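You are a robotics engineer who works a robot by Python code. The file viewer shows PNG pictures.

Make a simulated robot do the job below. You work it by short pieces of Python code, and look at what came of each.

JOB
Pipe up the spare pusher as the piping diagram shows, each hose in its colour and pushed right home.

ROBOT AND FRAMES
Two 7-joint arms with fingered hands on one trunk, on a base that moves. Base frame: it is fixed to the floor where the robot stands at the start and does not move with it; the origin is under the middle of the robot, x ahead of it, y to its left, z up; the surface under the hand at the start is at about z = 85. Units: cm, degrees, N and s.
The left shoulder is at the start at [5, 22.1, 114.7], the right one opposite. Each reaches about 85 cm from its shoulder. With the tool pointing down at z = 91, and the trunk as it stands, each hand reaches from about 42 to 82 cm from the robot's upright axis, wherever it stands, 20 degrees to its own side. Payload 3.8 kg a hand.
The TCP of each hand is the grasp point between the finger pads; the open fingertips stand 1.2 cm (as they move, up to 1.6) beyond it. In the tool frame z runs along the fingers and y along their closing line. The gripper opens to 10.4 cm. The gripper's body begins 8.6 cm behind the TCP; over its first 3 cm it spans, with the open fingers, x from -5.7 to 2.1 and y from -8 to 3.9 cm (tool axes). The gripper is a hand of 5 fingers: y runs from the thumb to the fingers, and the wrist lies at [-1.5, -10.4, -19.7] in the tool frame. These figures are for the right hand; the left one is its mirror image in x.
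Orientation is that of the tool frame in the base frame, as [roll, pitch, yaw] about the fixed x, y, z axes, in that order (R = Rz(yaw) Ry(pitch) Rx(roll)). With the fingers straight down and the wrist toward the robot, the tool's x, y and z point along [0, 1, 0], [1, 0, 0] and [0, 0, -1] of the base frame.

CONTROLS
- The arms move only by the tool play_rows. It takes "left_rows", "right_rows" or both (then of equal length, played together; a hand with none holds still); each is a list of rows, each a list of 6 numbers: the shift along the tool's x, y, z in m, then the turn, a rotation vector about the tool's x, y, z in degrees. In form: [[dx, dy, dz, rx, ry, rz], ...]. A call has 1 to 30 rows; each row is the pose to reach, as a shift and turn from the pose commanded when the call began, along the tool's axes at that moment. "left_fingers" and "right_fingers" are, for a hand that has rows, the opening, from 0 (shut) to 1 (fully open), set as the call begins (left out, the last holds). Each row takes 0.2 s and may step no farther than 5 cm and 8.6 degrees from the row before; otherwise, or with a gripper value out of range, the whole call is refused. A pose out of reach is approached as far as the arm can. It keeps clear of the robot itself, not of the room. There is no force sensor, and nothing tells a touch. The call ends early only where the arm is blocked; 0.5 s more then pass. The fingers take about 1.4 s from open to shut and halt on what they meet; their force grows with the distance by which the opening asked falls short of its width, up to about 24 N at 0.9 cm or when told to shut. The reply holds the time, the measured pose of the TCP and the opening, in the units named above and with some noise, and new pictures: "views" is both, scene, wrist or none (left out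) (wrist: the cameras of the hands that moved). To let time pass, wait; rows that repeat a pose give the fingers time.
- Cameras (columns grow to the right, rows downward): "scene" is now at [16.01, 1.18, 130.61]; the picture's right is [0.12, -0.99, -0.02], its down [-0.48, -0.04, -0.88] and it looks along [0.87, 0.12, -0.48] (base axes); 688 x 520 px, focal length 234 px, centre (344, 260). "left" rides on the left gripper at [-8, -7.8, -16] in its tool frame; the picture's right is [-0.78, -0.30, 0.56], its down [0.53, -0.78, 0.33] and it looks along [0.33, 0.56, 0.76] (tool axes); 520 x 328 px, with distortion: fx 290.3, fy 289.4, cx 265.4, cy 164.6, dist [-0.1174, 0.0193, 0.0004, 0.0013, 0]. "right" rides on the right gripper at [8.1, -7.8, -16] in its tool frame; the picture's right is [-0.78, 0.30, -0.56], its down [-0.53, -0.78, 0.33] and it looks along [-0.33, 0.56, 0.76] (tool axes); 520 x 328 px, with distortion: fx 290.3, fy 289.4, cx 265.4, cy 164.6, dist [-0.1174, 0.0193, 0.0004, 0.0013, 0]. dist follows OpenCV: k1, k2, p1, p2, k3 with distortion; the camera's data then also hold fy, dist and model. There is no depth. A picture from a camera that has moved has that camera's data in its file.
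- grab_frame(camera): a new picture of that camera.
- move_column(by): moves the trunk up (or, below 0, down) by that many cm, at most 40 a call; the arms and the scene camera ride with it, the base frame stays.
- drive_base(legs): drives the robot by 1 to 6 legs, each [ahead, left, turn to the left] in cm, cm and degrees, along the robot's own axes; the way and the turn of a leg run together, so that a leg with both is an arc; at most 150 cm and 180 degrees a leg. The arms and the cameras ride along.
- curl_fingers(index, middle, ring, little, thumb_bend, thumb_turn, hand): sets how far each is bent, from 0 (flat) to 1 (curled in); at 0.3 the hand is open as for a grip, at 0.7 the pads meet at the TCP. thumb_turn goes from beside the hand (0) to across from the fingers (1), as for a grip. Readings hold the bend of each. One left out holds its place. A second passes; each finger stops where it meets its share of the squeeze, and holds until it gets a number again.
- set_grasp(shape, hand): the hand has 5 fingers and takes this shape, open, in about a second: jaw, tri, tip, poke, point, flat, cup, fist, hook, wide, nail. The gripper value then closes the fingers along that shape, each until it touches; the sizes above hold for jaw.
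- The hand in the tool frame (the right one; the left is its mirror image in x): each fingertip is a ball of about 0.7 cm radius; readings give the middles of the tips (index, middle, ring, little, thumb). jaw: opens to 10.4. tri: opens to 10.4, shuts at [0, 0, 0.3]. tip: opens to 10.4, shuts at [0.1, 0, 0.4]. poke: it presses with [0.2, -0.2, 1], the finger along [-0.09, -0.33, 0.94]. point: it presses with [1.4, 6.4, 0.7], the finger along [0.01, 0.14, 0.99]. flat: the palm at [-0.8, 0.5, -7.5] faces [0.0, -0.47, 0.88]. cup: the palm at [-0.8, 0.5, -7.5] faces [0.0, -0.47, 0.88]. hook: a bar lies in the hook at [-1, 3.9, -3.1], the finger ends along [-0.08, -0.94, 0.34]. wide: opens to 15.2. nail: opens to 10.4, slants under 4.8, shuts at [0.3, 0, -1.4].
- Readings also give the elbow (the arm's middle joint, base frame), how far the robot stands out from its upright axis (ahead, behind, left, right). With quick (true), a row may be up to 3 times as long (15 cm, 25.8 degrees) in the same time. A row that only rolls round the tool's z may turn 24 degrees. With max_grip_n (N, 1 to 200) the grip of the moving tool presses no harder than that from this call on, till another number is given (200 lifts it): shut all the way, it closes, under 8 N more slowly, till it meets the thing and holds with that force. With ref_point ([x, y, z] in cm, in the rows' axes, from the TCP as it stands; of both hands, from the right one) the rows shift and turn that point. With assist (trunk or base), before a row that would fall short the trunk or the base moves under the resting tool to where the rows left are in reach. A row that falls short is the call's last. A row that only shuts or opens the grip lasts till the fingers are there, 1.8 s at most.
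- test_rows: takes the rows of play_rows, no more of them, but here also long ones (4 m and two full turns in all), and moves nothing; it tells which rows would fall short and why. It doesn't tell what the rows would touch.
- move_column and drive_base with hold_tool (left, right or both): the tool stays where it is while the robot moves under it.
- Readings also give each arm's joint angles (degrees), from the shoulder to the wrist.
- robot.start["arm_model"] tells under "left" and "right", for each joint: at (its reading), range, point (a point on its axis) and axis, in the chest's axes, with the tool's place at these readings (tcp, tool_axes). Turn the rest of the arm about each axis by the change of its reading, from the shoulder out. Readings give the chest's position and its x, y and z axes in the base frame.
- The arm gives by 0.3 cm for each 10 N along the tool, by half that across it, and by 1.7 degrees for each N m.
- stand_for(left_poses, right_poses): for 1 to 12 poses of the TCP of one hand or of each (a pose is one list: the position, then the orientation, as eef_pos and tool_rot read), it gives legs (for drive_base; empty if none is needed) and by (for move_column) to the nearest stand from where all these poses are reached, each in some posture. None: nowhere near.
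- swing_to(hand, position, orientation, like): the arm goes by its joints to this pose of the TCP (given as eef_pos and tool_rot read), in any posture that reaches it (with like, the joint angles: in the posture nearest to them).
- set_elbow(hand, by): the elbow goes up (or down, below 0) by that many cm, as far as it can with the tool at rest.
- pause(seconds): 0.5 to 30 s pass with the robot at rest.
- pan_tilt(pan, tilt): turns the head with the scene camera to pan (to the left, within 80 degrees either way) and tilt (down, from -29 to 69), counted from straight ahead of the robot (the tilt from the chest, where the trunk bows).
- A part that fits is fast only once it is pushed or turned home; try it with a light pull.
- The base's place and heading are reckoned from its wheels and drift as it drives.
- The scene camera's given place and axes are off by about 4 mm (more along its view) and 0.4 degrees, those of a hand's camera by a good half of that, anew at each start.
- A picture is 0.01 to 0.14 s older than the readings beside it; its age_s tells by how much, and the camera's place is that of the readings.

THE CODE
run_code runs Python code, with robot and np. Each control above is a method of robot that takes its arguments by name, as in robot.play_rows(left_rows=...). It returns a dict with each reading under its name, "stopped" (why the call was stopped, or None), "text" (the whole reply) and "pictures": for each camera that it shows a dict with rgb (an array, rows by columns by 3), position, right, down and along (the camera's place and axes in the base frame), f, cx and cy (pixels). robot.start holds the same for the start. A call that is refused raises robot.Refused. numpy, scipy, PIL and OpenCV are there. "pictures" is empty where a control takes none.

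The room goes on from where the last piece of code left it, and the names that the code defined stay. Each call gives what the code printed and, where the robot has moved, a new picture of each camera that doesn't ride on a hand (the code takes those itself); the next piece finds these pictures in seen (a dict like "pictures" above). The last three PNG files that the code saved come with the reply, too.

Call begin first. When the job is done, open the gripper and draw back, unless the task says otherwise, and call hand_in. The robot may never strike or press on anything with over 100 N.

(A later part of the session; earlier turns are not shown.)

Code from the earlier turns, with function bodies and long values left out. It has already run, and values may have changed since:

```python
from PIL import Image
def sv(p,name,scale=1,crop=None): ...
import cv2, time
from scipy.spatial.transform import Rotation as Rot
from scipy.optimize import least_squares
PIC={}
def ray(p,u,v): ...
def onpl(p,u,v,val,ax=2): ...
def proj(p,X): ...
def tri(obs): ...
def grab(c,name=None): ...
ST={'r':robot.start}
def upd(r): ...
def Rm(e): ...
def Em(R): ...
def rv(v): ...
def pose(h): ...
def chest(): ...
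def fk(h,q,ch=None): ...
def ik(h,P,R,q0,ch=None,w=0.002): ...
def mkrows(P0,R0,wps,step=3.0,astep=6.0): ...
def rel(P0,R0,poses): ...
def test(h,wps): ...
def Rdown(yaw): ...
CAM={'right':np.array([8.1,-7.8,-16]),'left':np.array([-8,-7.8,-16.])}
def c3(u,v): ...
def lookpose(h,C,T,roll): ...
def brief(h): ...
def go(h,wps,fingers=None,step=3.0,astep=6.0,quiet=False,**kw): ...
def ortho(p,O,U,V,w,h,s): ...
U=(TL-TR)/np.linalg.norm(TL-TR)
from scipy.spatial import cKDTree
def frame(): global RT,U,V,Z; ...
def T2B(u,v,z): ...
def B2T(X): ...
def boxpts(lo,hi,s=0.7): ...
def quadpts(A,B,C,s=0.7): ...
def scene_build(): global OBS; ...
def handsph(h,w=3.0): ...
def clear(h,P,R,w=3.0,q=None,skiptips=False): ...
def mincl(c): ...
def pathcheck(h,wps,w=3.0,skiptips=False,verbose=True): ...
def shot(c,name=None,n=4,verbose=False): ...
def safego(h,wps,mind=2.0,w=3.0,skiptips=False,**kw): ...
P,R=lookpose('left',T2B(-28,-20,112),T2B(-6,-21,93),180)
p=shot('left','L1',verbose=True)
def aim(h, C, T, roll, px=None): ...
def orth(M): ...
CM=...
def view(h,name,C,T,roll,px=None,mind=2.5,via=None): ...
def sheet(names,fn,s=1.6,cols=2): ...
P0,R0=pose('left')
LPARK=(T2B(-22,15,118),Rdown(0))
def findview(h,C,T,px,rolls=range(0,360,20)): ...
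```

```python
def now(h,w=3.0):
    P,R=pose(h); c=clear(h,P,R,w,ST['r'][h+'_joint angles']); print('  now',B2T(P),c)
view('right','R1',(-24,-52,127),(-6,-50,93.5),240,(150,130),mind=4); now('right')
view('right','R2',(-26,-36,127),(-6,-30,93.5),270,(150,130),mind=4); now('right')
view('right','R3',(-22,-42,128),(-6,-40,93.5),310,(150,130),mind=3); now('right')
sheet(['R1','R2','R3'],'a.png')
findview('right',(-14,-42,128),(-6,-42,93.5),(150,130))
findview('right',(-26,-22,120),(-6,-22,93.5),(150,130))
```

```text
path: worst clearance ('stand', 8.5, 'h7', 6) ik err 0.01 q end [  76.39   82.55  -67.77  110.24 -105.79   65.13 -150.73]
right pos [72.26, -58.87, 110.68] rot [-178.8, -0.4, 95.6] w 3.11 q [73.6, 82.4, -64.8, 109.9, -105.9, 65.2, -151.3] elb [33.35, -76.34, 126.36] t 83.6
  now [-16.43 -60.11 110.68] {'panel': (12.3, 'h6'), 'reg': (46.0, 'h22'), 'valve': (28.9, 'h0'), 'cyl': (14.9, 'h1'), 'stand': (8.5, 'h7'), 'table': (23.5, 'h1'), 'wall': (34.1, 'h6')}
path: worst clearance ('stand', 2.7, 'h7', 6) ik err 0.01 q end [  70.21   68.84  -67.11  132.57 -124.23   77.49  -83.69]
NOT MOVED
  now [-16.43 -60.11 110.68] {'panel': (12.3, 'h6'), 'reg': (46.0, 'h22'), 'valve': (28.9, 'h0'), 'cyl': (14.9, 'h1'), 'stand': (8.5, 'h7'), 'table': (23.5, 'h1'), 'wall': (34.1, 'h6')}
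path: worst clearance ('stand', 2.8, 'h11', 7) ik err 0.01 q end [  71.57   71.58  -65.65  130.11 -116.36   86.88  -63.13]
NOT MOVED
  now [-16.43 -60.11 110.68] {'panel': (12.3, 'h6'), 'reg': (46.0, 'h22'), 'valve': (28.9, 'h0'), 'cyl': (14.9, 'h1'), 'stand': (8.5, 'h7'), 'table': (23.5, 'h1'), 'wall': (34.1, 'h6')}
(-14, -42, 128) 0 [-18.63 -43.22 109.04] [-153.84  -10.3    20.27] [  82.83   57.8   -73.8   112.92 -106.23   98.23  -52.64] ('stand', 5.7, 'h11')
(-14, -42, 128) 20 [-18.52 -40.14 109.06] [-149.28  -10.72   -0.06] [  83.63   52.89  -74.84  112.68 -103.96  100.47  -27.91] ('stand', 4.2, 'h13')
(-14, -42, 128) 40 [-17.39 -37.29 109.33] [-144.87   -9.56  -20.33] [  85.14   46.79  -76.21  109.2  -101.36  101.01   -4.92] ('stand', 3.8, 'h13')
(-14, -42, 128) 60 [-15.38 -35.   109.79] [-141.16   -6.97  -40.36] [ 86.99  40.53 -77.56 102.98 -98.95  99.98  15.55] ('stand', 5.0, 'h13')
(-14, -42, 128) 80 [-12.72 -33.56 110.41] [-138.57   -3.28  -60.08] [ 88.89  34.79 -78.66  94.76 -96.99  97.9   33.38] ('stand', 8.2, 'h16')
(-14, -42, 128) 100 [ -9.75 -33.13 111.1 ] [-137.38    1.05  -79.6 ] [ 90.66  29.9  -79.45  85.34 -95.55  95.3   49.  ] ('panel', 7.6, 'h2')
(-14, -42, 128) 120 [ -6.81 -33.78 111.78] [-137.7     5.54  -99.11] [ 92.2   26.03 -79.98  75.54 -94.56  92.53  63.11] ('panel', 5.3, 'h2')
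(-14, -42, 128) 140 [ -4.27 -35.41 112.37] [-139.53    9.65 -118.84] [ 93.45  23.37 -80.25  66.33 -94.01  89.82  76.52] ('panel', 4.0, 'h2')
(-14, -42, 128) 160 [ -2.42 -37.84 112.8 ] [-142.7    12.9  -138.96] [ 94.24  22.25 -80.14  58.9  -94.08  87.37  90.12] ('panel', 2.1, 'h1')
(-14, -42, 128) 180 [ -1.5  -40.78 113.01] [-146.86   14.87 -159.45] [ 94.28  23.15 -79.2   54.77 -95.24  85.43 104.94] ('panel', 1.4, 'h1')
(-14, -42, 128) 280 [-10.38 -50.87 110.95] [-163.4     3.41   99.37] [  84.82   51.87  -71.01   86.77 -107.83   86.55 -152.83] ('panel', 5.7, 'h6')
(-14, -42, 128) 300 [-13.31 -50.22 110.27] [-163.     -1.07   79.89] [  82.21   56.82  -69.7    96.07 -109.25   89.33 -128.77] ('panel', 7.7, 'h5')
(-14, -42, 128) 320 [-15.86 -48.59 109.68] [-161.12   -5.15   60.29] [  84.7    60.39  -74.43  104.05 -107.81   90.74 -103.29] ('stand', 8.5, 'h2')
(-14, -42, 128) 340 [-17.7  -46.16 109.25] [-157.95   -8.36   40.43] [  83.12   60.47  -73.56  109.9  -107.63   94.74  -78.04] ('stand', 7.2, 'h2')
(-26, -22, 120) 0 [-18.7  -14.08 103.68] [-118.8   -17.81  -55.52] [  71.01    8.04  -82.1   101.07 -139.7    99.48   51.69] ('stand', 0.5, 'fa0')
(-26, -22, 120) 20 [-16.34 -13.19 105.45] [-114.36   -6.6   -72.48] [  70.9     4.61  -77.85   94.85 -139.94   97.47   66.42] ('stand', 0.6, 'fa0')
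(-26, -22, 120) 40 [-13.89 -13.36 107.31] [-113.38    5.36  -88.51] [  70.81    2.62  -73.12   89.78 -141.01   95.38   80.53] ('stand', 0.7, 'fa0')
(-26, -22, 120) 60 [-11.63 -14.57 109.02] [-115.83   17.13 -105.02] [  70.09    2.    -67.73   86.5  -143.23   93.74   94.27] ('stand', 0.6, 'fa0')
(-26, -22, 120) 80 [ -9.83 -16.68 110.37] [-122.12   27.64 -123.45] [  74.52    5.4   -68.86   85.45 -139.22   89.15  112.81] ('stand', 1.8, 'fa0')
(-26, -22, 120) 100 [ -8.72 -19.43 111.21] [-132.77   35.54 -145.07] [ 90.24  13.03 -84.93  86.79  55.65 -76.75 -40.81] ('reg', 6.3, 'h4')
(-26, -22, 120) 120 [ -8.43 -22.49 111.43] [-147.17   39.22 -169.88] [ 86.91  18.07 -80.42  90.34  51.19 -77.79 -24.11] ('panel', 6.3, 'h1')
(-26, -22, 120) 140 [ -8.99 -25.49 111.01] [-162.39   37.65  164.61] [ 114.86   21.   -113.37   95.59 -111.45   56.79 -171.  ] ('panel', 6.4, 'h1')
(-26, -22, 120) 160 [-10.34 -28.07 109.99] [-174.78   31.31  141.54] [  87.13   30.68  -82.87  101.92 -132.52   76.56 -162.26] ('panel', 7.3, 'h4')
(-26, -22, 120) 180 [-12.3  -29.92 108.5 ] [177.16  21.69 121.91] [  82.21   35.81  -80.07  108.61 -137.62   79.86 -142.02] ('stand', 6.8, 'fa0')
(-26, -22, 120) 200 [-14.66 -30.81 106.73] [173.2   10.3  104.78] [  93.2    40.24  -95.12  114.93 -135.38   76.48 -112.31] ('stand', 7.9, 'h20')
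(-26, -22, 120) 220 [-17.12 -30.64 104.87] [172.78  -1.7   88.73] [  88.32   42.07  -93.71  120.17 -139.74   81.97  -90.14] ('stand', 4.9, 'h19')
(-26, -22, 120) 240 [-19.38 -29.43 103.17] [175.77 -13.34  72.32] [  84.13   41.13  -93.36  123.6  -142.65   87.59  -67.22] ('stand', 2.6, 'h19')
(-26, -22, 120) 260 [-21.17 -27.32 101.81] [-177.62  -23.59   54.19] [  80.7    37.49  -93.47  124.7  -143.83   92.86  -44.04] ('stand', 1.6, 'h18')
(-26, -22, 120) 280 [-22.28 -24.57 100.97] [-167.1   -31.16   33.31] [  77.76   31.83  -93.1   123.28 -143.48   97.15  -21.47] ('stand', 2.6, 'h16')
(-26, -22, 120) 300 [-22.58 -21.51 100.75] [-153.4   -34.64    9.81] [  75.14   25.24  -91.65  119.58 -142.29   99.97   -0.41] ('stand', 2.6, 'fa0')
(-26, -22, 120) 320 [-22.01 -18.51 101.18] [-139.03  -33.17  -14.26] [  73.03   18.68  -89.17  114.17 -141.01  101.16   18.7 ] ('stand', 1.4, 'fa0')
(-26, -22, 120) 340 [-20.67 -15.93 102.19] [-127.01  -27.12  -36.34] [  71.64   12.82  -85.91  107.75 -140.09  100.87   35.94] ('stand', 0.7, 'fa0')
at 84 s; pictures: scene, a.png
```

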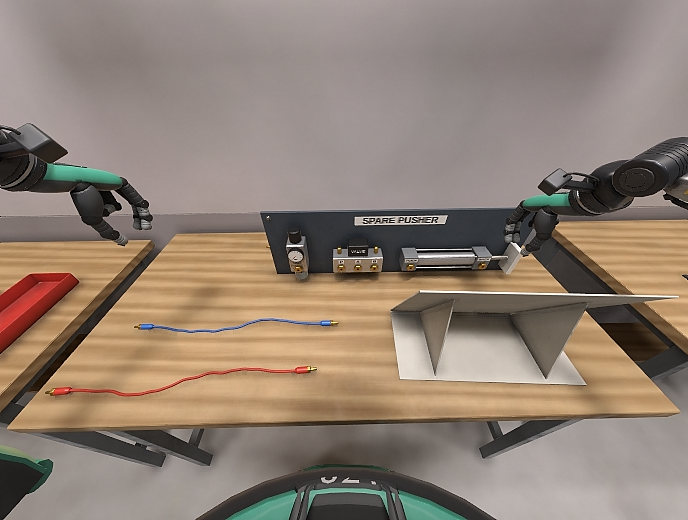

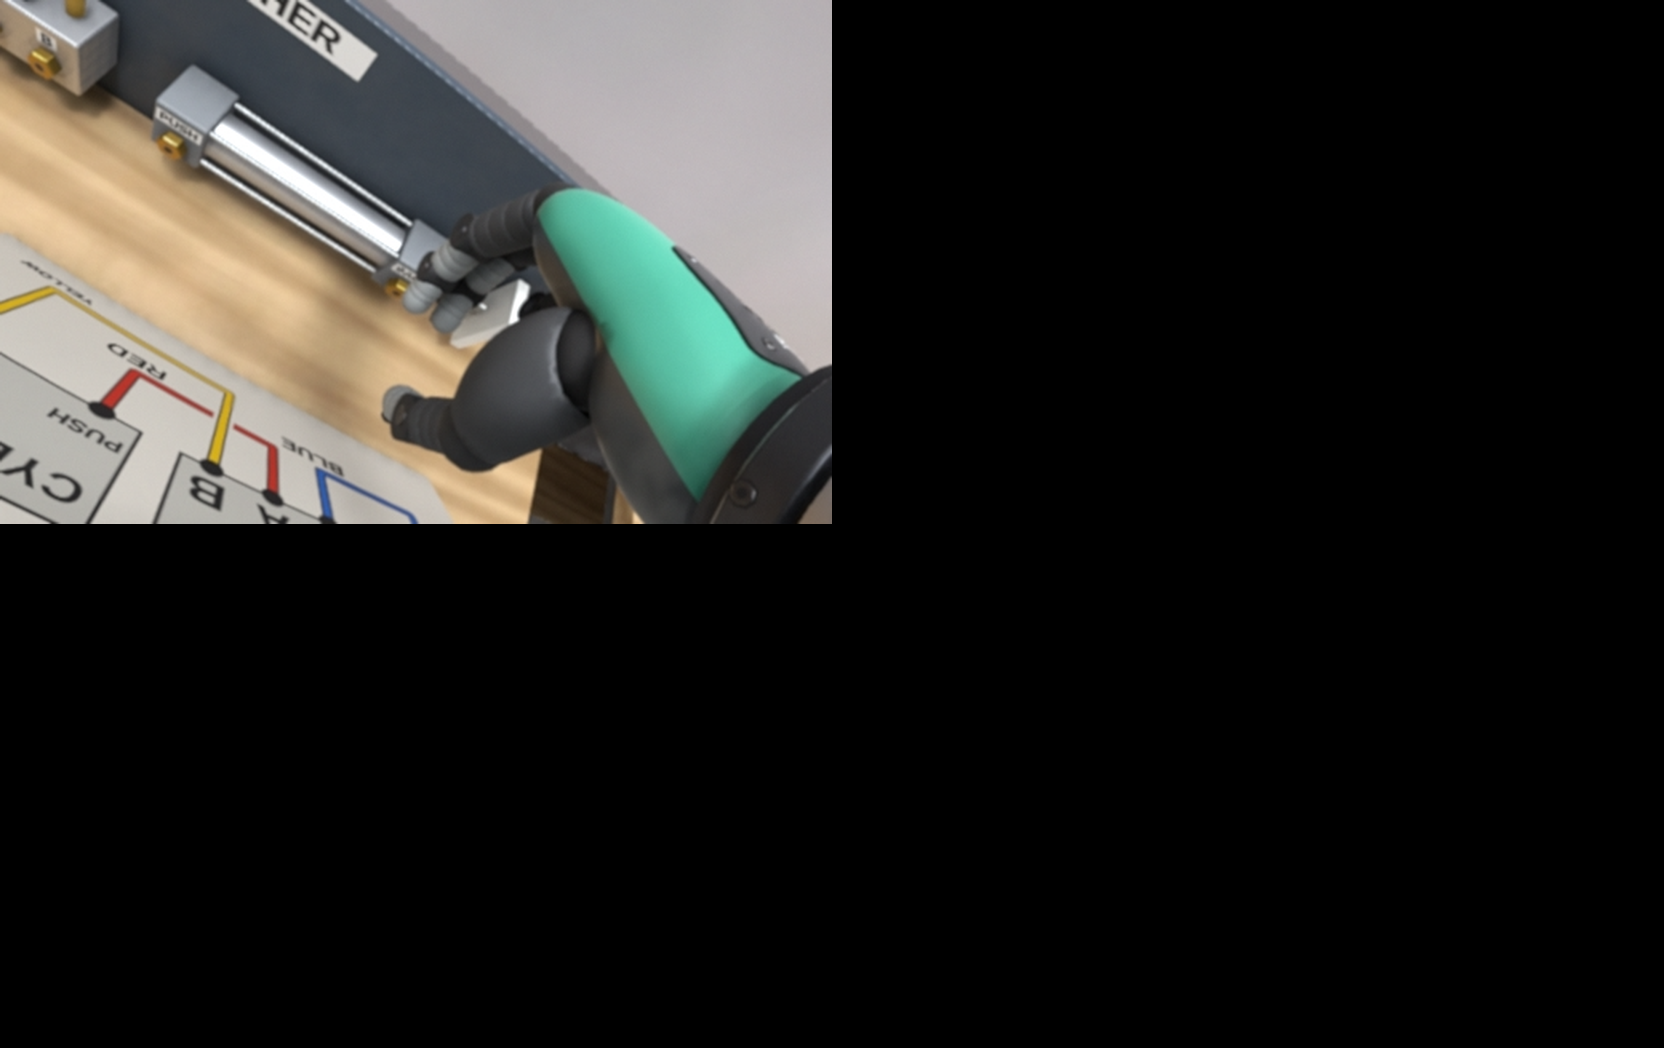

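```python
view('right','R2',(-24,-24,123),(-6,-24,93.5),200,(150,130),mind=4); now('right')
view('right','R3',(-17,-36,130),(-6,-36,93.5),300,(150,150),mind=4); now('right')
view('right','R4',(-16,-44,130),(-6,-44,93.5),0,(150,130),mind=4); now('right')
view('right','R5',(-20,-46,129),(-6,-46,93.5),80,(150,130),mind=4); now('right')
view('right','R6',(-22,-26,126),(-6,-26,93.5),70,(150,130),mind=4); now('right')
sheet(['R2','R3','R4','R5','R6'],'a.png')
```

```text
path: worst clearance ('stand', 7.3, 'fa0', 9) ik err 0.01 q end [  82.13   37.45  -75.33  105.5  -129.98   82.32 -144.7 ]
right pos [74.2, -30.45, 110.05] rot [-178.4, 17.0, 119.3] w 3.11 q [82.8, 36.7, -75.1, 104.9, -129.6, 83.2, -144.6] elb [50.26, -61.13, 123.83] t 86.6
  now [-12.12 -31.95 110.05] {'panel': (8.2, 'h4'), 'reg': (17.4, 'h5'), 'valve': (10.3, 'h0'), 'cyl': (15.1, 'h1'), 'stand': (7.1, 'fa0'), 'table': (22.6, 'h0'), 'wall': (30.2, 'h13')}
path: worst clearance ('stand', 7.4, 'fa0', 0) ik err 0.0 q end [  77.33   54.44  -62.76  109.44 -116.67   93.98 -105.92]
right pos [72.1, -42.03, 111.96] rot [-168.7, -7.1, 70.7] w 3.11 q [77.3, 54.2, -62.8, 109.0, -116.7, 93.4, -106.5] elb [44.94, -68.46, 123.43] t 89.4
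  now [-15.18 -43.31 111.96] {'panel': (11.0, 'h5'), 'reg': (31.5, 'h0'), 'valve': (16.6, 'h0'), 'cyl': (15.4, 'h0'), 'stand': (10.2, 'h2'), 'table': (24.3, 'h1'), 'wall': (32.4, 'h5')}
path: worst clearance ('stand', 4.8, 'h11', 7) ik err 0.01 q end [  71.16   58.57  -57.43  117.5  -109.6   105.38  -47.02]
right pos [67.45, -43.29, 110.74] rot [-153.0, -12.9, 13.3] w 3.11 q [70.8, 58.8, -57.1, 117.9, -109.8, 105.6, -46.8] elb [42.65, -70.34, 122.37] t 92.3
  now [-19.92 -44.18 110.74] {'panel': (17.6, 'h3'), 'reg': (32.8, 'h2'), 'valve': (20.5, 'h0'), 'cyl': (17.6, 'h0'), 'stand': (4.8, 'h11'), 'table': (22.5, 'h1'), 'wall': (35.7, 'h22')}
path: worst clearance ('stand', 4.1, 'fa0', 12) ik err 0.01 q end [  69.02   34.16  -50.67  102.61 -116.08  108.32   53.56]
right pos [74.17, -35.76, 113.22] rot [-129.0, 2.7, -85.1] w 3.11 q [74.9, 38.2, -58.5, 103.0, -109.9, 103.0, 56.0] elb [49.54, -62.29, 121.4] t 96.5
  now [-12.59 -37.24 113.22] {'panel': (11.3, 'h2'), 'reg': (24.6, 'h11'), 'valve': (14.2, 'h1'), 'cyl': (15.9, 'h0'), 'stand': (6.1, 'fa0'), 'table': (24.5, 'h0'), 'wall': (33.2, 'h2')}
path: worst clearance ('stand', 3.4, 'fa0', 5) ik err 0.01 q end [  78.8     6.76  -68.87   85.53 -122.89   99.01   73.87]
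NOT MOVED
  now [-12.59 -37.24 113.22] {'panel': (11.3, 'h2'), 'reg': (24.6, 'h11'), 'valve': (14.2, 'h1'), 'cyl': (15.9, 'h0'), 'stand': (6.1, 'fa0'), 'table': (24.5, 'h0'), 'wall': (33.2, 'h2')}
at 97 s; pictures: scene, a.png
```

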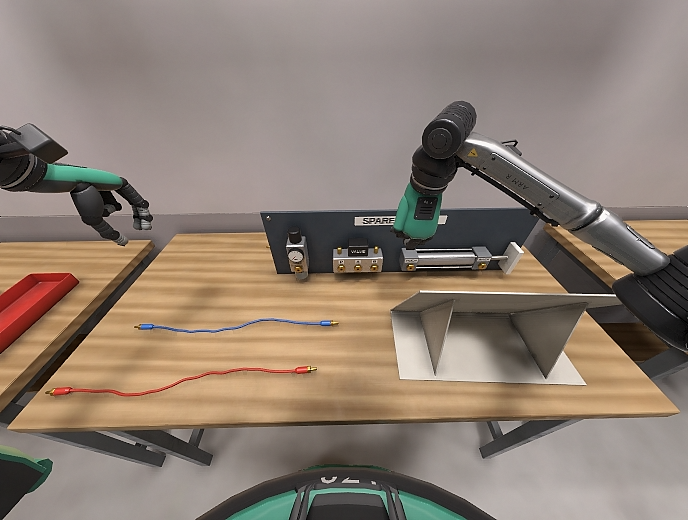

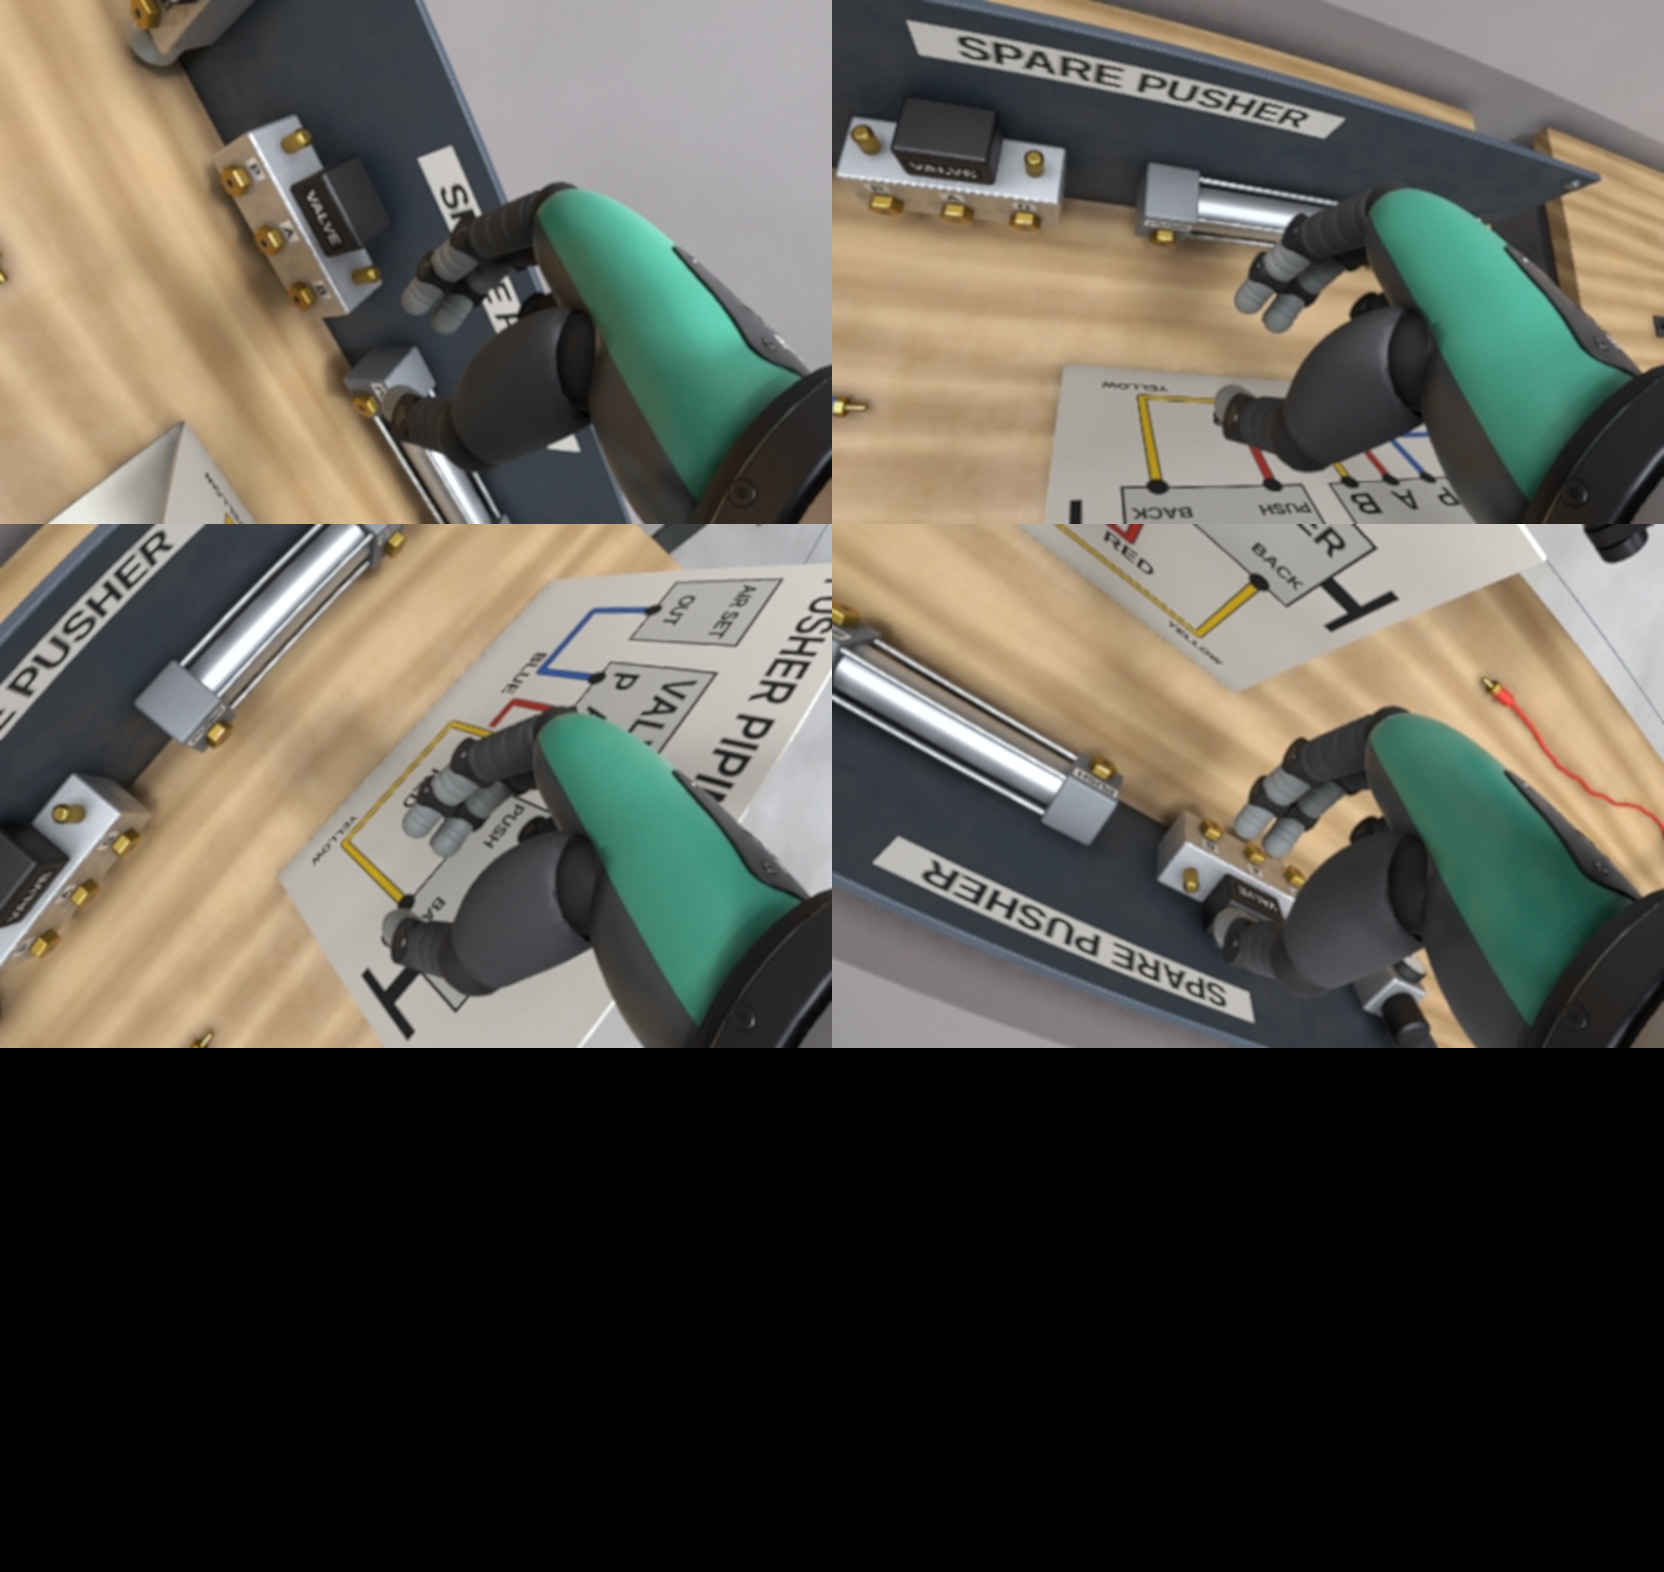

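```python
P0,R0=pose('right')
r=safego('right',[(P0+[0,-4,10],R0),(T2B(-18,-60,128),Rdown(-40))]); now('right')
def sh(X,Y,s=1.6): return np.array([((X%832)+.5)/s-.5,((Y%524)+.5)/s-.5])
def up(X,Y,s=2.5): return np.array([(X+.5)/s-.5,(Y+.5)/s-.5])
RAW={'L1':dict(A=up(715,282),B=up(759,176),lTL=up(332,126),lBL=up(401,164)),
'L2':dict(OUT=sh(458,209),P=sh(653,172),A=sh(731,158),B=sh(810,145)),
'L3':dict(OUT=sh(1312,286),P=sh(1475,218),A=sh(1528,196),B=sh(1579,175),lTL=sh(1433,12),lBL=sh(1441,47)),
'L4':dict(OUT=sh(452,791),P=sh(612,724),A=sh(673,698),B=sh(734,673)),
'L5':dict(OUT=sh(1329,953),P=sh(1418,816),A=sh(1461,752),B=sh(1504,682),lTL=sh(1228,666),lBL=sh(1267,681)),
'L7':dict(PUSH=sh(1345,1315),BACK=sh(1557,1168),lTR=sh(1355,1088),lBR=sh(1364,1117),dBACK=sh(1470,1512),dPUSH=sh(1599,1437)),
'R1':dict(B=sh(41,68),PUSH=sh(168,150),BACK=sh(396,291),lTR=sh(377,55),lBR=sh(360,81),dPUSH=sh(101,409),dB=sh(210,466),dA=sh(272,496)),
'R2':dict(OUT=sh(141,12),P=sh(231,182),A=sh(265,243),B=sh(298,300),PUSH=sh(362,407),lTL=sh(453,146),lBL=sh(418,159),lTR=sh(579,451)),
'R3':dict(lTL=sh(906,21),lBL=sh(916,52),lTR=sh(1345,119),lBR=sh(1327,138),dBACK=sh(1158,486),dPUSH=sh(1272,485),dA=sh(1391,479)),
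'R4':dict(dOUT=sh(653,609),dP=sh(596,678),dBACK=sh(406,901)),
'R5':dict(lTR=sh(873,861),lBR=sh(897,836),lTL=sh(1254,1023),lBL=sh(1249,992),dBACK=sh(1259,582))}
def gray(p): return cv2.cvtColor(np.asarray(p['rgb']),cv2.COLOR_RGB2GRAY).astype(np.float32)
def blob(p,uv,r=3.0,ch=None,it=5):
    g=np.asarray(p['rgb'])[...,0].astype(np.float32); c=np.array(uv,float); S=8
    for _ in range(it):
        t=np.arange(-r*S,r*S+1)/S; xx,yy=np.meshgrid(t,t)
        pa=cv2.remap(g,(c[0]+xx).astype(np.float32),(c[1]+yy).astype(np.float32),cv2.INTER_CUBIC,borderMode=cv2.BORDER_REPLICATE)
        m=xx**2+yy**2<=r*r; lo=pa[(xx**2+yy**2<=(r*.6)**2)].min(); hi=np.percentile(pa[m],75)
        w=np.clip((lo+hi)/2-pa,0,None)*m
        n,lab=cv2.connectedComponents((w>0).astype(np.uint8)); k=np.unravel_index(np.argmin(np.where(xx**2+yy**2<=(r*.6)**2,pa,1e9)),pa.shape); w=w*(lab==lab[k])
        c=c+np.array([(w*xx).sum(),(w*yy).sum()])/w.sum()
    return c
def corner(p,uv):
    c=np.array([[uv]],np.float32); cv2.cornerSubPix(gray(p),c,(4,4),(-1,-1),(3,40,0.01)); return c[0,0].astype(float)
OB={}
for n,d in RAW.items():
    for k,uv in d.items():
        OB[n,k]=corner(PIC[n],uv) if k[0]=='l' else blob(PIC[n],uv,8 if k[0]=='d' else (4 if n in('L1','L2','L3') else 2.8))
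def crops(items,fn,r=12,s=7,cols=9):
    rows=(len(items)+cols-1)//cols; w=2*r*s; W=np.zeros((rows*w,cols*w,3),np.uint8)
    for i,(p,uv,lab) in enumerate(items):
        M=np.array([[s,0,w/2-s*uv[0]],[0,s,w/2-s*uv[1]]],float)
        c=cv2.warpAffine(np.asarray(p['rgb']),M,(w,w),flags=cv2.INTER_CUBIC)
        cv2.circle(c,(w//2,w//2),2,(0,255,0),-1); cv2.putText(c,lab,(2,12),0,0.45,(0,255,255),1)
        W[i//cols*w:(i//cols+1)*w,i%cols*w:(i%cols+1)*w]=c
    Image.fromarray(W).save(fn)
crops([(PIC[n],uv,n+' '+k) for (n,k),uv in OB.items()],'a.png')
```

```text
path: worst clearance ('stand', 6.8, 'fa0', 0) ik err 0.01 q end [ 119.98   66.83  -88.89  103.8  -110.36  105.63 -107.75]
right pos [70.68, -58.92, 128.18] rot [-179.9, -0.1, 50.3] w 3.11 q [132.7, 66.4, -103.7, 103.8, -105.8, 101.5, -106.6] elb [37.73, -72.7, 136.36] t 102.5
  now [-18.01 -60.02 128.18] {'panel': (23.3, 'h0'), 'reg': (51.8, 'h22'), 'valve': (39.9, 'h2'), 'cyl': (29.2, 'h1'), 'stand': (18.7, 'h2'), 'table': (41.0, 'h1'), 'wall': (36.4, 'h5')}
at 102 s; pictures: scene, a.png
```

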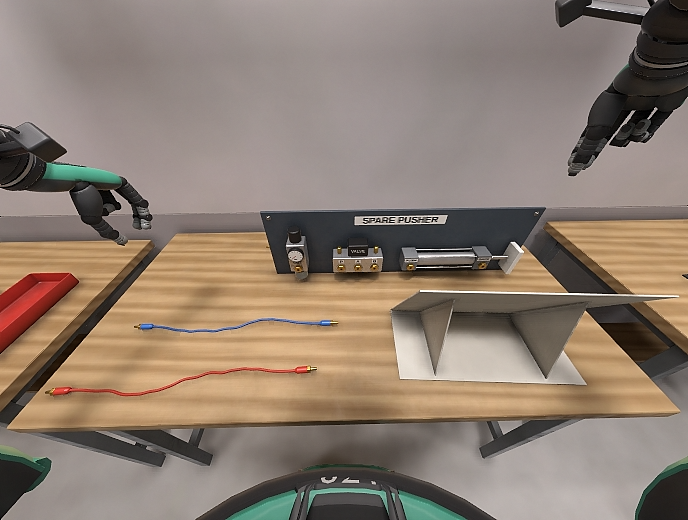

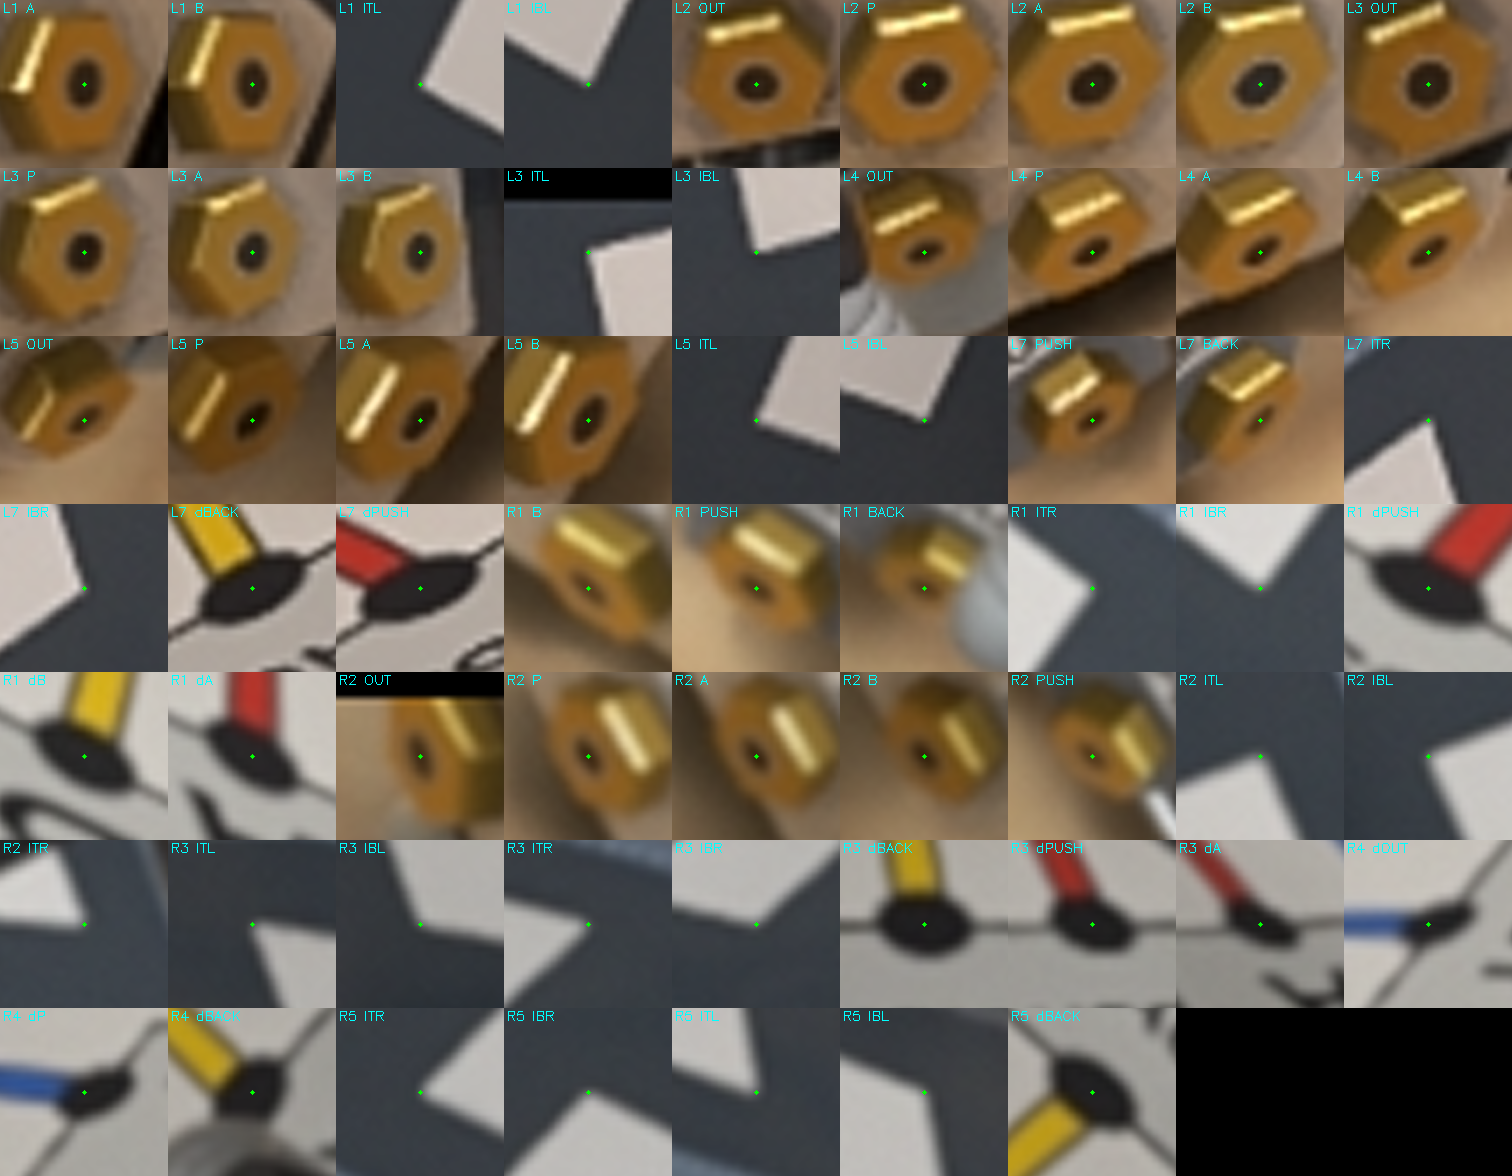

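```python
CAL6={'left':np.zeros(6),'right':np.zeros(6),'scene':np.zeros(6)}
def cor(p,c=None):
    if c is None: c=CAL6[p['cam']]
    M=orth(np.c_[p['right'],p['down'],p['along']]); q=dict(p)
    q['position']=np.array(p['position'])+M@c[:3]; M=M@rv(c[3:6]); q['right'],q['down'],q['along']=M.T
    return q
def BA(OB,sp=0.02,sa=0.03,spx=0.3):
    cnt={}
    for n,k in OB: cnt[k]=cnt.get(k,0)+1
    ks=[k for k in cnt if cnt[k]>1]; vs=sorted({n for n,k in OB})
    X0=np.array([tri([(PIC[n],*uv) for (n,kk),uv in OB.items() if kk==k])[0] for k in ks])
    def unpack(x): return {'left':x[:6],'right':x[6:12]},x[12:12+3*len(ks)].reshape(-1,3),x[12+3*len(ks):].reshape(-1,6)
    def f(x,ret=False):
        c,X,pv=unpack(x); P={n:cor(PIC[n],c[PIC[n]['cam']]+pv[i]) for i,n in enumerate(vs)}
        e={(n,k):(proj(P[n],X[ks.index(k)])-uv) for (n,k),uv in OB.items() if k in ks}
        if ret: return e
        return np.r_[np.concatenate(list(e.values()))/spx,x[:12]/np.tile([.2,.2,.3,.3,.3,.3],2),(pv/np.array([sp]*3+[sa]*3)).ravel()]
    s=least_squares(f,np.r_[np.zeros(12),X0.ravel(),np.zeros(6*len(vs))],loss='soft_l1')
    c,X,pv=unpack(s.x); e=f(s.x,True); sd=np.sqrt(np.diag(np.linalg.inv(s.jac.T@s.jac)))
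    print('rms',np.sqrt(np.mean(np.array(list(e.values()))**2)),'worst',sorted([(round(float(np.linalg.norm(v)),2),k) for k,v in e.items()])[-5:])
    print(c,'sd',sd[:12]); print('view offs',np.abs(pv).max(0))
    return c,dict(zip(ks,X)),dict(zip(ks,sd[12:12+3*len(ks)].reshape(-1,3)))
OB.pop(('R4','dBACK'),None)
c,FX,SD=BA(OB)
for k in FX: print(k,FX[k],B2T(FX[k]),SD[k])
```

```text
rms 0.14716779176925734 worst [(0.31, ('R3', 'lBL')), (0.35, ('L5', 'OUT')), (0.35, ('L7', 'dPUSH')), (0.38, ('R3', 'dBACK')), (0.6, ('R3', 'lTR'))]
{'left': array([ 0.07,  0.01,  0.32, -0.04, -0.21, -0.2 ]), 'right': array([-0.2 , -0.13, -0.03,  0.09, -0.01,  0.17])} sd [0.08 0.07 0.08 0.12 0.13 0.09 0.07 0.07 0.08 0.11 0.13 0.08]
view offs [0.02 0.08 0.02 0.05 0.06 0.02]
A [ 80.65 -24.52  92.51] [ -5.19 -26.58  92.51] [0.05 0.03 0.06]
B [ 81.19 -29.48  92.5 ] [ -5.07 -31.56  92.5 ] [0.04 0.03 0.06]
lTL [ 86.36 -22.91 107.15] [  0.63 -25.45 107.15] [0.05 0.04 0.06]
lBL [ 86.33 -22.9  104.35] [  0.61 -25.44 104.35] [0.05 0.03 0.06]
OUT [78.7  -6.67 92.55] [-5.65 -8.63 92.55] [0.06 0.04 0.06]
P [ 80.1  -19.56  92.53] [ -5.33 -21.59  92.53] [0.05 0.03 0.05]
PUSH [ 82.46 -40.42  92.38] [ -4.72 -42.58  92.38] [0.06 0.04 0.1 ]
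BACK [ 84.81 -62.32  92.4 ] [ -4.21 -64.6   92.4 ] [0.18 0.14 0.3 ]
lTR [ 89.26 -48.82 107.08] [  1.35 -51.51 107.08] [0.07 0.03 0.09]
lBR [ 89.09 -48.81 104.4 ] [  1.19 -51.49 104.4 ] [0.08 0.03 0.1 ]
dBACK [ 64.37 -41.57  99.09] [-22.84 -42.21  99.09] [0.04 0.03 0.18]
dPUSH [ 64.8  -49.53  99.05] [-23.08 -50.18  99.05] [0.04 0.04 0.13]
dA [ 65.35 -59.59  99.05] [-23.37 -60.25  99.05] [0.05 0.08 0.16]
at 102 s; pictures: none, as the robot has not moved
```

```python
CAL6.update(c)
PSI=6.25; frame(); O=np.zeros(3)
u0=np.mean([B2T(FX[k])[0] for k in('lTL','lBL','lTR','lBR')])+0.05; v0=B2T(FX['OUT'])[1]+9.0
O=RT@np.array([u0,v0,0]); print(O)
for k in FX: print(k,B2T(FX[k]))
C={n:cor(PIC[n]) for n in RAW}
tip,res=tri([(C['L1'],*up(1061,570)),(C['L2'],*sh(714,423)),(C['L4'],*sh(691,931)),(C['L5'],*sh(1637,979)),(C['R3'],*sh(867,407))]); print('tip',tip,res)
rear,res=tri([(C['L1'],*up(1007,713)),(C['L2'],*sh(610,435)),(C['L4'],*sh(624,959)),(C['L3'],*sh(1595,445))]); print('rear',rear,res)
print('standBL',B2T(tri([(C['L1'],*up(1083,177)),(C['R2'],*sh(182,422)),(C['R3'],*sh(1063,364)),(C['R5'],*sh(1236,691)),(C['R4'],*sh(279,878))])[0]))
a=(tip-rear); a[2]=0; a/=np.linalg.norm(a); b=np.cross(Z,a)
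W=[]
for n in('L1','L2','L4'):
    # plane through the axis, facing the camera
    d=C[n]['position']-tip; e=np.cross(d,a); e/=np.linalg.norm(e)
    im=ortho(C[n],tip-8*a-2*e,a,e,9,4,120)
    for i in range(9): cv2.line(im,(i*120,0),(i*120,15),(0,0,0),1)
    for i in range(5): cv2.line(im,(0,i*120),(15,i*120),(0,0,0),1)
    W.append(im)
Image.fromarray(np.concatenate(W)).save('a.png')
```

```text
[83.56  2.91  0.  ]
A [ -5.88 -26.95  92.51]
B [ -5.89 -31.94  92.5 ]
lTL [ -0.03 -25.97 107.15]
lBL [ -0.06 -25.96 104.35]
OUT [-5.88 -9.   92.55]
P [ -5.89 -21.96  92.53]
PUSH [ -5.82 -42.96  92.38]
BACK [ -5.86 -64.99  92.4 ]
lTR [  0.03 -52.04 107.08]
lBR [ -0.13 -52.01 104.4 ]
dBACK [-23.92 -42.13  99.09]
dPUSH [-24.36 -50.09  99.05]
dA [-24.91 -60.15  99.05]
tip [ 65.83 -20.09  85.98] [0.11 0.07 0.08 0.09 0.12]
rear [ 65.19 -15.02  86.07] [0.06 0.1  0.12 0.1 ]
standBL [-15.99 -36.    85.29]
at 102 s; pictures: a.png
```

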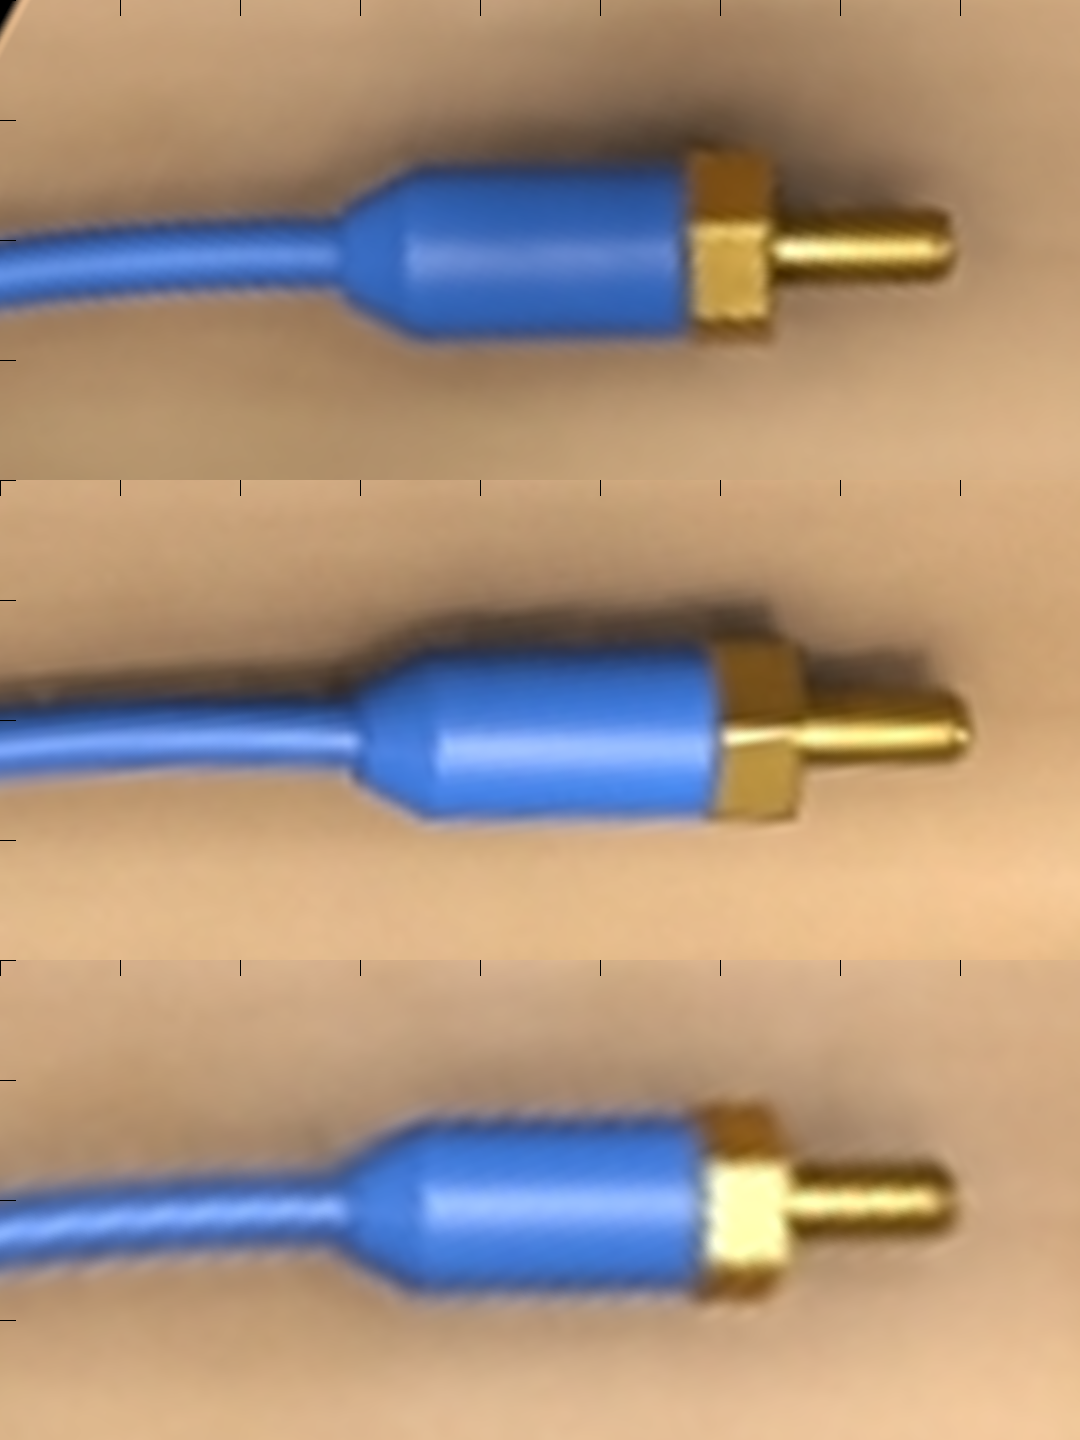

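```python
ZT=85.25; UP=-5.88; ZP=92.5
PORTV=dict(OUT=-9.0,P=-21.96,A=-26.95,B=-31.95,PUSH=-42.96,BACK=-64.97)
def port(k): return T2B(UP,PORTV[k],ZP)
sBL=np.array([-16.0,-36.0,85.3]); n_=(np.array([-23.92,-42.13,99.09]))
sTL=B2T(np.array([56.9,-35.6,111.3])); sTR=B2T(np.array([59.7,-78.3,111.3])); sFL=B2T(np.array([52.6,-35.8,85.3])); print(sTL,sTR,sFL)
def scene_build():
    global OBS
    OBS={'panel':np.r_[boxpts((0,-76.5,85.3),(1,0,109.3)),boxpts((0,-76.5,85.3),(8,0,86.5))],
     'reg':np.r_[boxpts((-5.1,-11.3,87),(0,-6.7,104)),boxpts((-6.3,-11,95),(0,-7,99.5))],'valve':np.r_[boxpts((-5.1,-34.2,90.5),(0,-19.7,95.8)),boxpts((-4.5,-33,95.8),(0,-21,99.5))],
     'cyl':np.r_[boxpts((-5.1,-67,91),(0,-41,96)),boxpts((-7,-76,88),(0,-73,100))],
     'stand':np.r_[quadpts(sTL,sTR,sBL),quadpts(sFL,sFL+(sTR-sTL),sBL),boxpts((-32,-47,86),(-27,-45,106)),boxpts((-33,-73,86),(-28,-71,106))]}
    OBS={k:cKDTree(v) for k,v in OBS.items()}
scene_build()
SG={'right':1,'left':-1}
def Rgrasp(h,a,th=15,ro=0):
    a=np.array(a,float); a/=np.linalg.norm(a); d=-Z+a*a[2]; d/=np.linalg.norm(d)
    x0=SG[h]*a; y0=np.cross(d,x0); ro=np.radians(ro); th=np.radians(th)
    z1=d*np.cos(ro)-y0*np.sin(ro); y=y0*np.cos(ro)+d*np.sin(ro)
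    z=z1*np.cos(th)+a*np.sin(th); return np.c_[np.cross(y,z),y,z]
a=(tip-rear); a[2]=0; a/=np.linalg.norm(a)
Rg=Rgrasp('left',a,15,-3); Pg=tip-3.5*a; Pg[2]=86.7
print(Pg,Em(Rg))
for k,h in(('OUT','left'),('P','left'),('A','left'),('B','left'),('B','right'),('PUSH','right'),('BACK','right')):
  for ro in (0,15,28):
    R=Rgrasp(h,U,15,ro); P=port(k)-2.0*U+[0,0,.4]
    q,e,ea=ik(h,P,R,[70,30,-60,70,60,-60,-40] if h=='left' else [90,40,-85,70,-80,60,-40]); c=clear(h,P,R,1.4,q,True)
    print(k,h,ro,q,round(e+ea,1),{kk:v for kk,v in c.items() if v[0]<6})
r=safego('left',[(Pg+[0,0,14],Rg),(Pg+[0,0,4],Rg)],fingers=0.33)
upd(robot.pause(seconds=0.5))
p=cor(shot('left','g',1))
def mark(p,pts,fn,s=2.5,crop=None):
    im=cv2.resize(np.asarray(p['rgb']),None,fx=s,fy=s,interpolation=cv2.INTER_CUBIC)
    for X in pts:
        u,v=(proj(p,X)+.5)*s-.5; cv2.circle(im,(int(round(u)),int(round(v))),3,(0,255,0),-1)
    if crop is not None: im=im[int(crop[1]*s):int(crop[3]*s),int(crop[0]*s):int(crop[2]*s)]
    Image.fromarray(im).save(fn)
def tips(h): P,R=pose(h); return P+np.array(ST['r'][h+'_fingertips'])@R.T
mark(p,[tip,rear]+list(tips('left')[[0,1,4]]),'a.png')
```

```text
[-30.7  -35.38 111.3 ] [-32.56 -78.13 111.3 ] [-35.   -35.11  85.3 ]
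[ 65.39 -16.62  86.7 ] [176.89  14.98  96.32]
OUT left 0 [  48.02    5.94  -44.91   67.77   -4.87 -110.52  124.27] 0.0 {'panel': (1.4, 'h22'), 'reg': (0.4, 'h3')}
OUT left 15 [  43.44    9.52  -35.48   75.76    3.5  -106.51  123.04] 0.0 {'panel': (2.3, 'h22'), 'reg': (0.8, 'h3')}
OUT left 28 [  40.32   13.02  -29.29   79.97   14.18 -102.    122.8 ] 0.0 {'panel': (2.4, 'h22'), 'reg': (0.9, 'h7')}
P left 0 [  64.53  -13.01  -64.64   37.57   14.09 -104.52  138.98] 0.0 {'panel': (1.4, 'h22'), 'valve': (1.5, 'h3')}
P left 15 [  55.09   -4.86  -49.18   56.3     9.82 -103.94  136.32] 0.0 {'panel': (2.3, 'h22'), 'reg': (5.4, 'h5'), 'valve': (1.6, 'h3')}
P left 28 [  48.19   -1.31  -38.96   66.14   11.69 -100.36  133.45] 0.0 {'panel': (2.4, 'h22'), 'reg': (4.3, 'h14'), 'valve': (1.6, 'h3')}
A left 0 [ 74.2  -22.   -89.68  23.4   42.73 -96.69 144.73] 2.4 {'panel': (1.4, 'h22'), 'valve': (1.4, 'h3')}
A left 15 [ 62.66 -12.59 -57.29  42.1   17.93 -99.09 141.48] 0.0 {'panel': (2.3, 'h22'), 'valve': (1.4, 'h3')}
A left 28 [ 53.82  -6.69 -45.09  56.59  15.43 -97.28 138.76] 0.0 {'panel': (2.4, 'h22'), 'valve': (1.4, 'h3')}
B left 0 [ 74.26 -22.   -89.94  28.97  43.5  -97.3  148.73] 8.0 {'panel': (1.4, 'h22'), 'valve': (1.4, 'h3'), 'cyl': (5.2, 'h8'), 'stand': (4.6, 'fa5')}
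B left 15 [ 76.28 -22.   -89.4   23.79  53.93 -87.94 147.7 ] 1.5 {'panel': (2.3, 'h22'), 'valve': (1.4, 'h3')}
B left 28 [ 61.72 -13.76 -53.26  42.36  22.98 -91.62 143.6 ] 0.0 {'panel': (2.4, 'h22'), 'valve': (1.4, 'h3')}
B right 0 [  89.12    2.04 -117.27   57.83 -109.34   89.79  -25.64] 0.0 {'panel': (1.4, 'h22'), 'valve': (1.5, 'h3'), 'cyl': (5.2, 'h5'), 'stand': (5.0, 'fa3')}
B right 15 [  89.73   13.4  -111.48   68.   -107.26   80.67  -24.69] 0.0 {'panel': (2.3, 'h22'), 'valve': (1.6, 'h3'), 'cyl': (4.2, 'h5')}
B right 28 [  87.93   22.25 -106.56   73.59 -104.78   72.12  -26.72] 0.0 {'panel': (2.4, 'h22'), 'valve': (1.7, 'h3'), 'cyl': (3.7, 'h5'), 'stand': (5.8, 'fa4')}
PUSH right 0 [  91.49   20.04 -117.66   71.79 -114.92   86.23  -27.54] 0.0 {'panel': (1.4, 'h22'), 'valve': (5.0, 'h8'), 'cyl': (1.5, 'h3'), 'stand': (5.3, 'fa4')}
PUSH right 15 [  90.32   29.98 -111.08   76.96 -111.54   77.43  -30.76] 0.0 {'panel': (2.3, 'h22'), 'cyl': (1.4, 'h3'), 'stand': (5.6, 'fa4')}
PUSH right 28 [  87.64   37.32 -105.61   78.81 -106.19   69.4   -36.03] 0.0 {'panel': (2.4, 'h22'), 'cyl': (1.5, 'h3'), 'stand': (5.2, 'fa4')}
BACK right 0 [  90.4    45.82 -115.59   72.89 -124.1    73.47  -45.31] 0.0 {'panel': (1.4, 'h22'), 'cyl': (1.5, 'h3'), 'stand': (3.9, 'fa4')}
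BACK right 15 [  88.03   51.35 -108.19   70.43 -112.69   66.36  -55.64] 0.0 {'panel': (2.3, 'h22'), 'cyl': (1.7, 'h3'), 'stand': (4.4, 'fa4')}
BACK right 28 [  84.46   53.92 -101.73   64.98  -99.53   62.27  -67.39] 0.0 {'panel': (2.4, 'h22'), 'cyl': (1.5, 'h14'), 'stand': (4.2, 'fa4')}
path: worst clearance ('table', 4.2, 'h1', 16) ik err 0.01 q end [ 32.81  40.96 -58.31 115.54  16.04 -65.73  72.65]
left pos [65.22, -16.84, 90.73] rot [177.3, 14.8, 96.1] w 3.41 q [32.0, 40.5, -57.3, 115.9, 16.1, -66.4, 71.6] elb [32.73, 13.97, 107.59] t 106.4
at 107 s; pictures: scene, a.png
```

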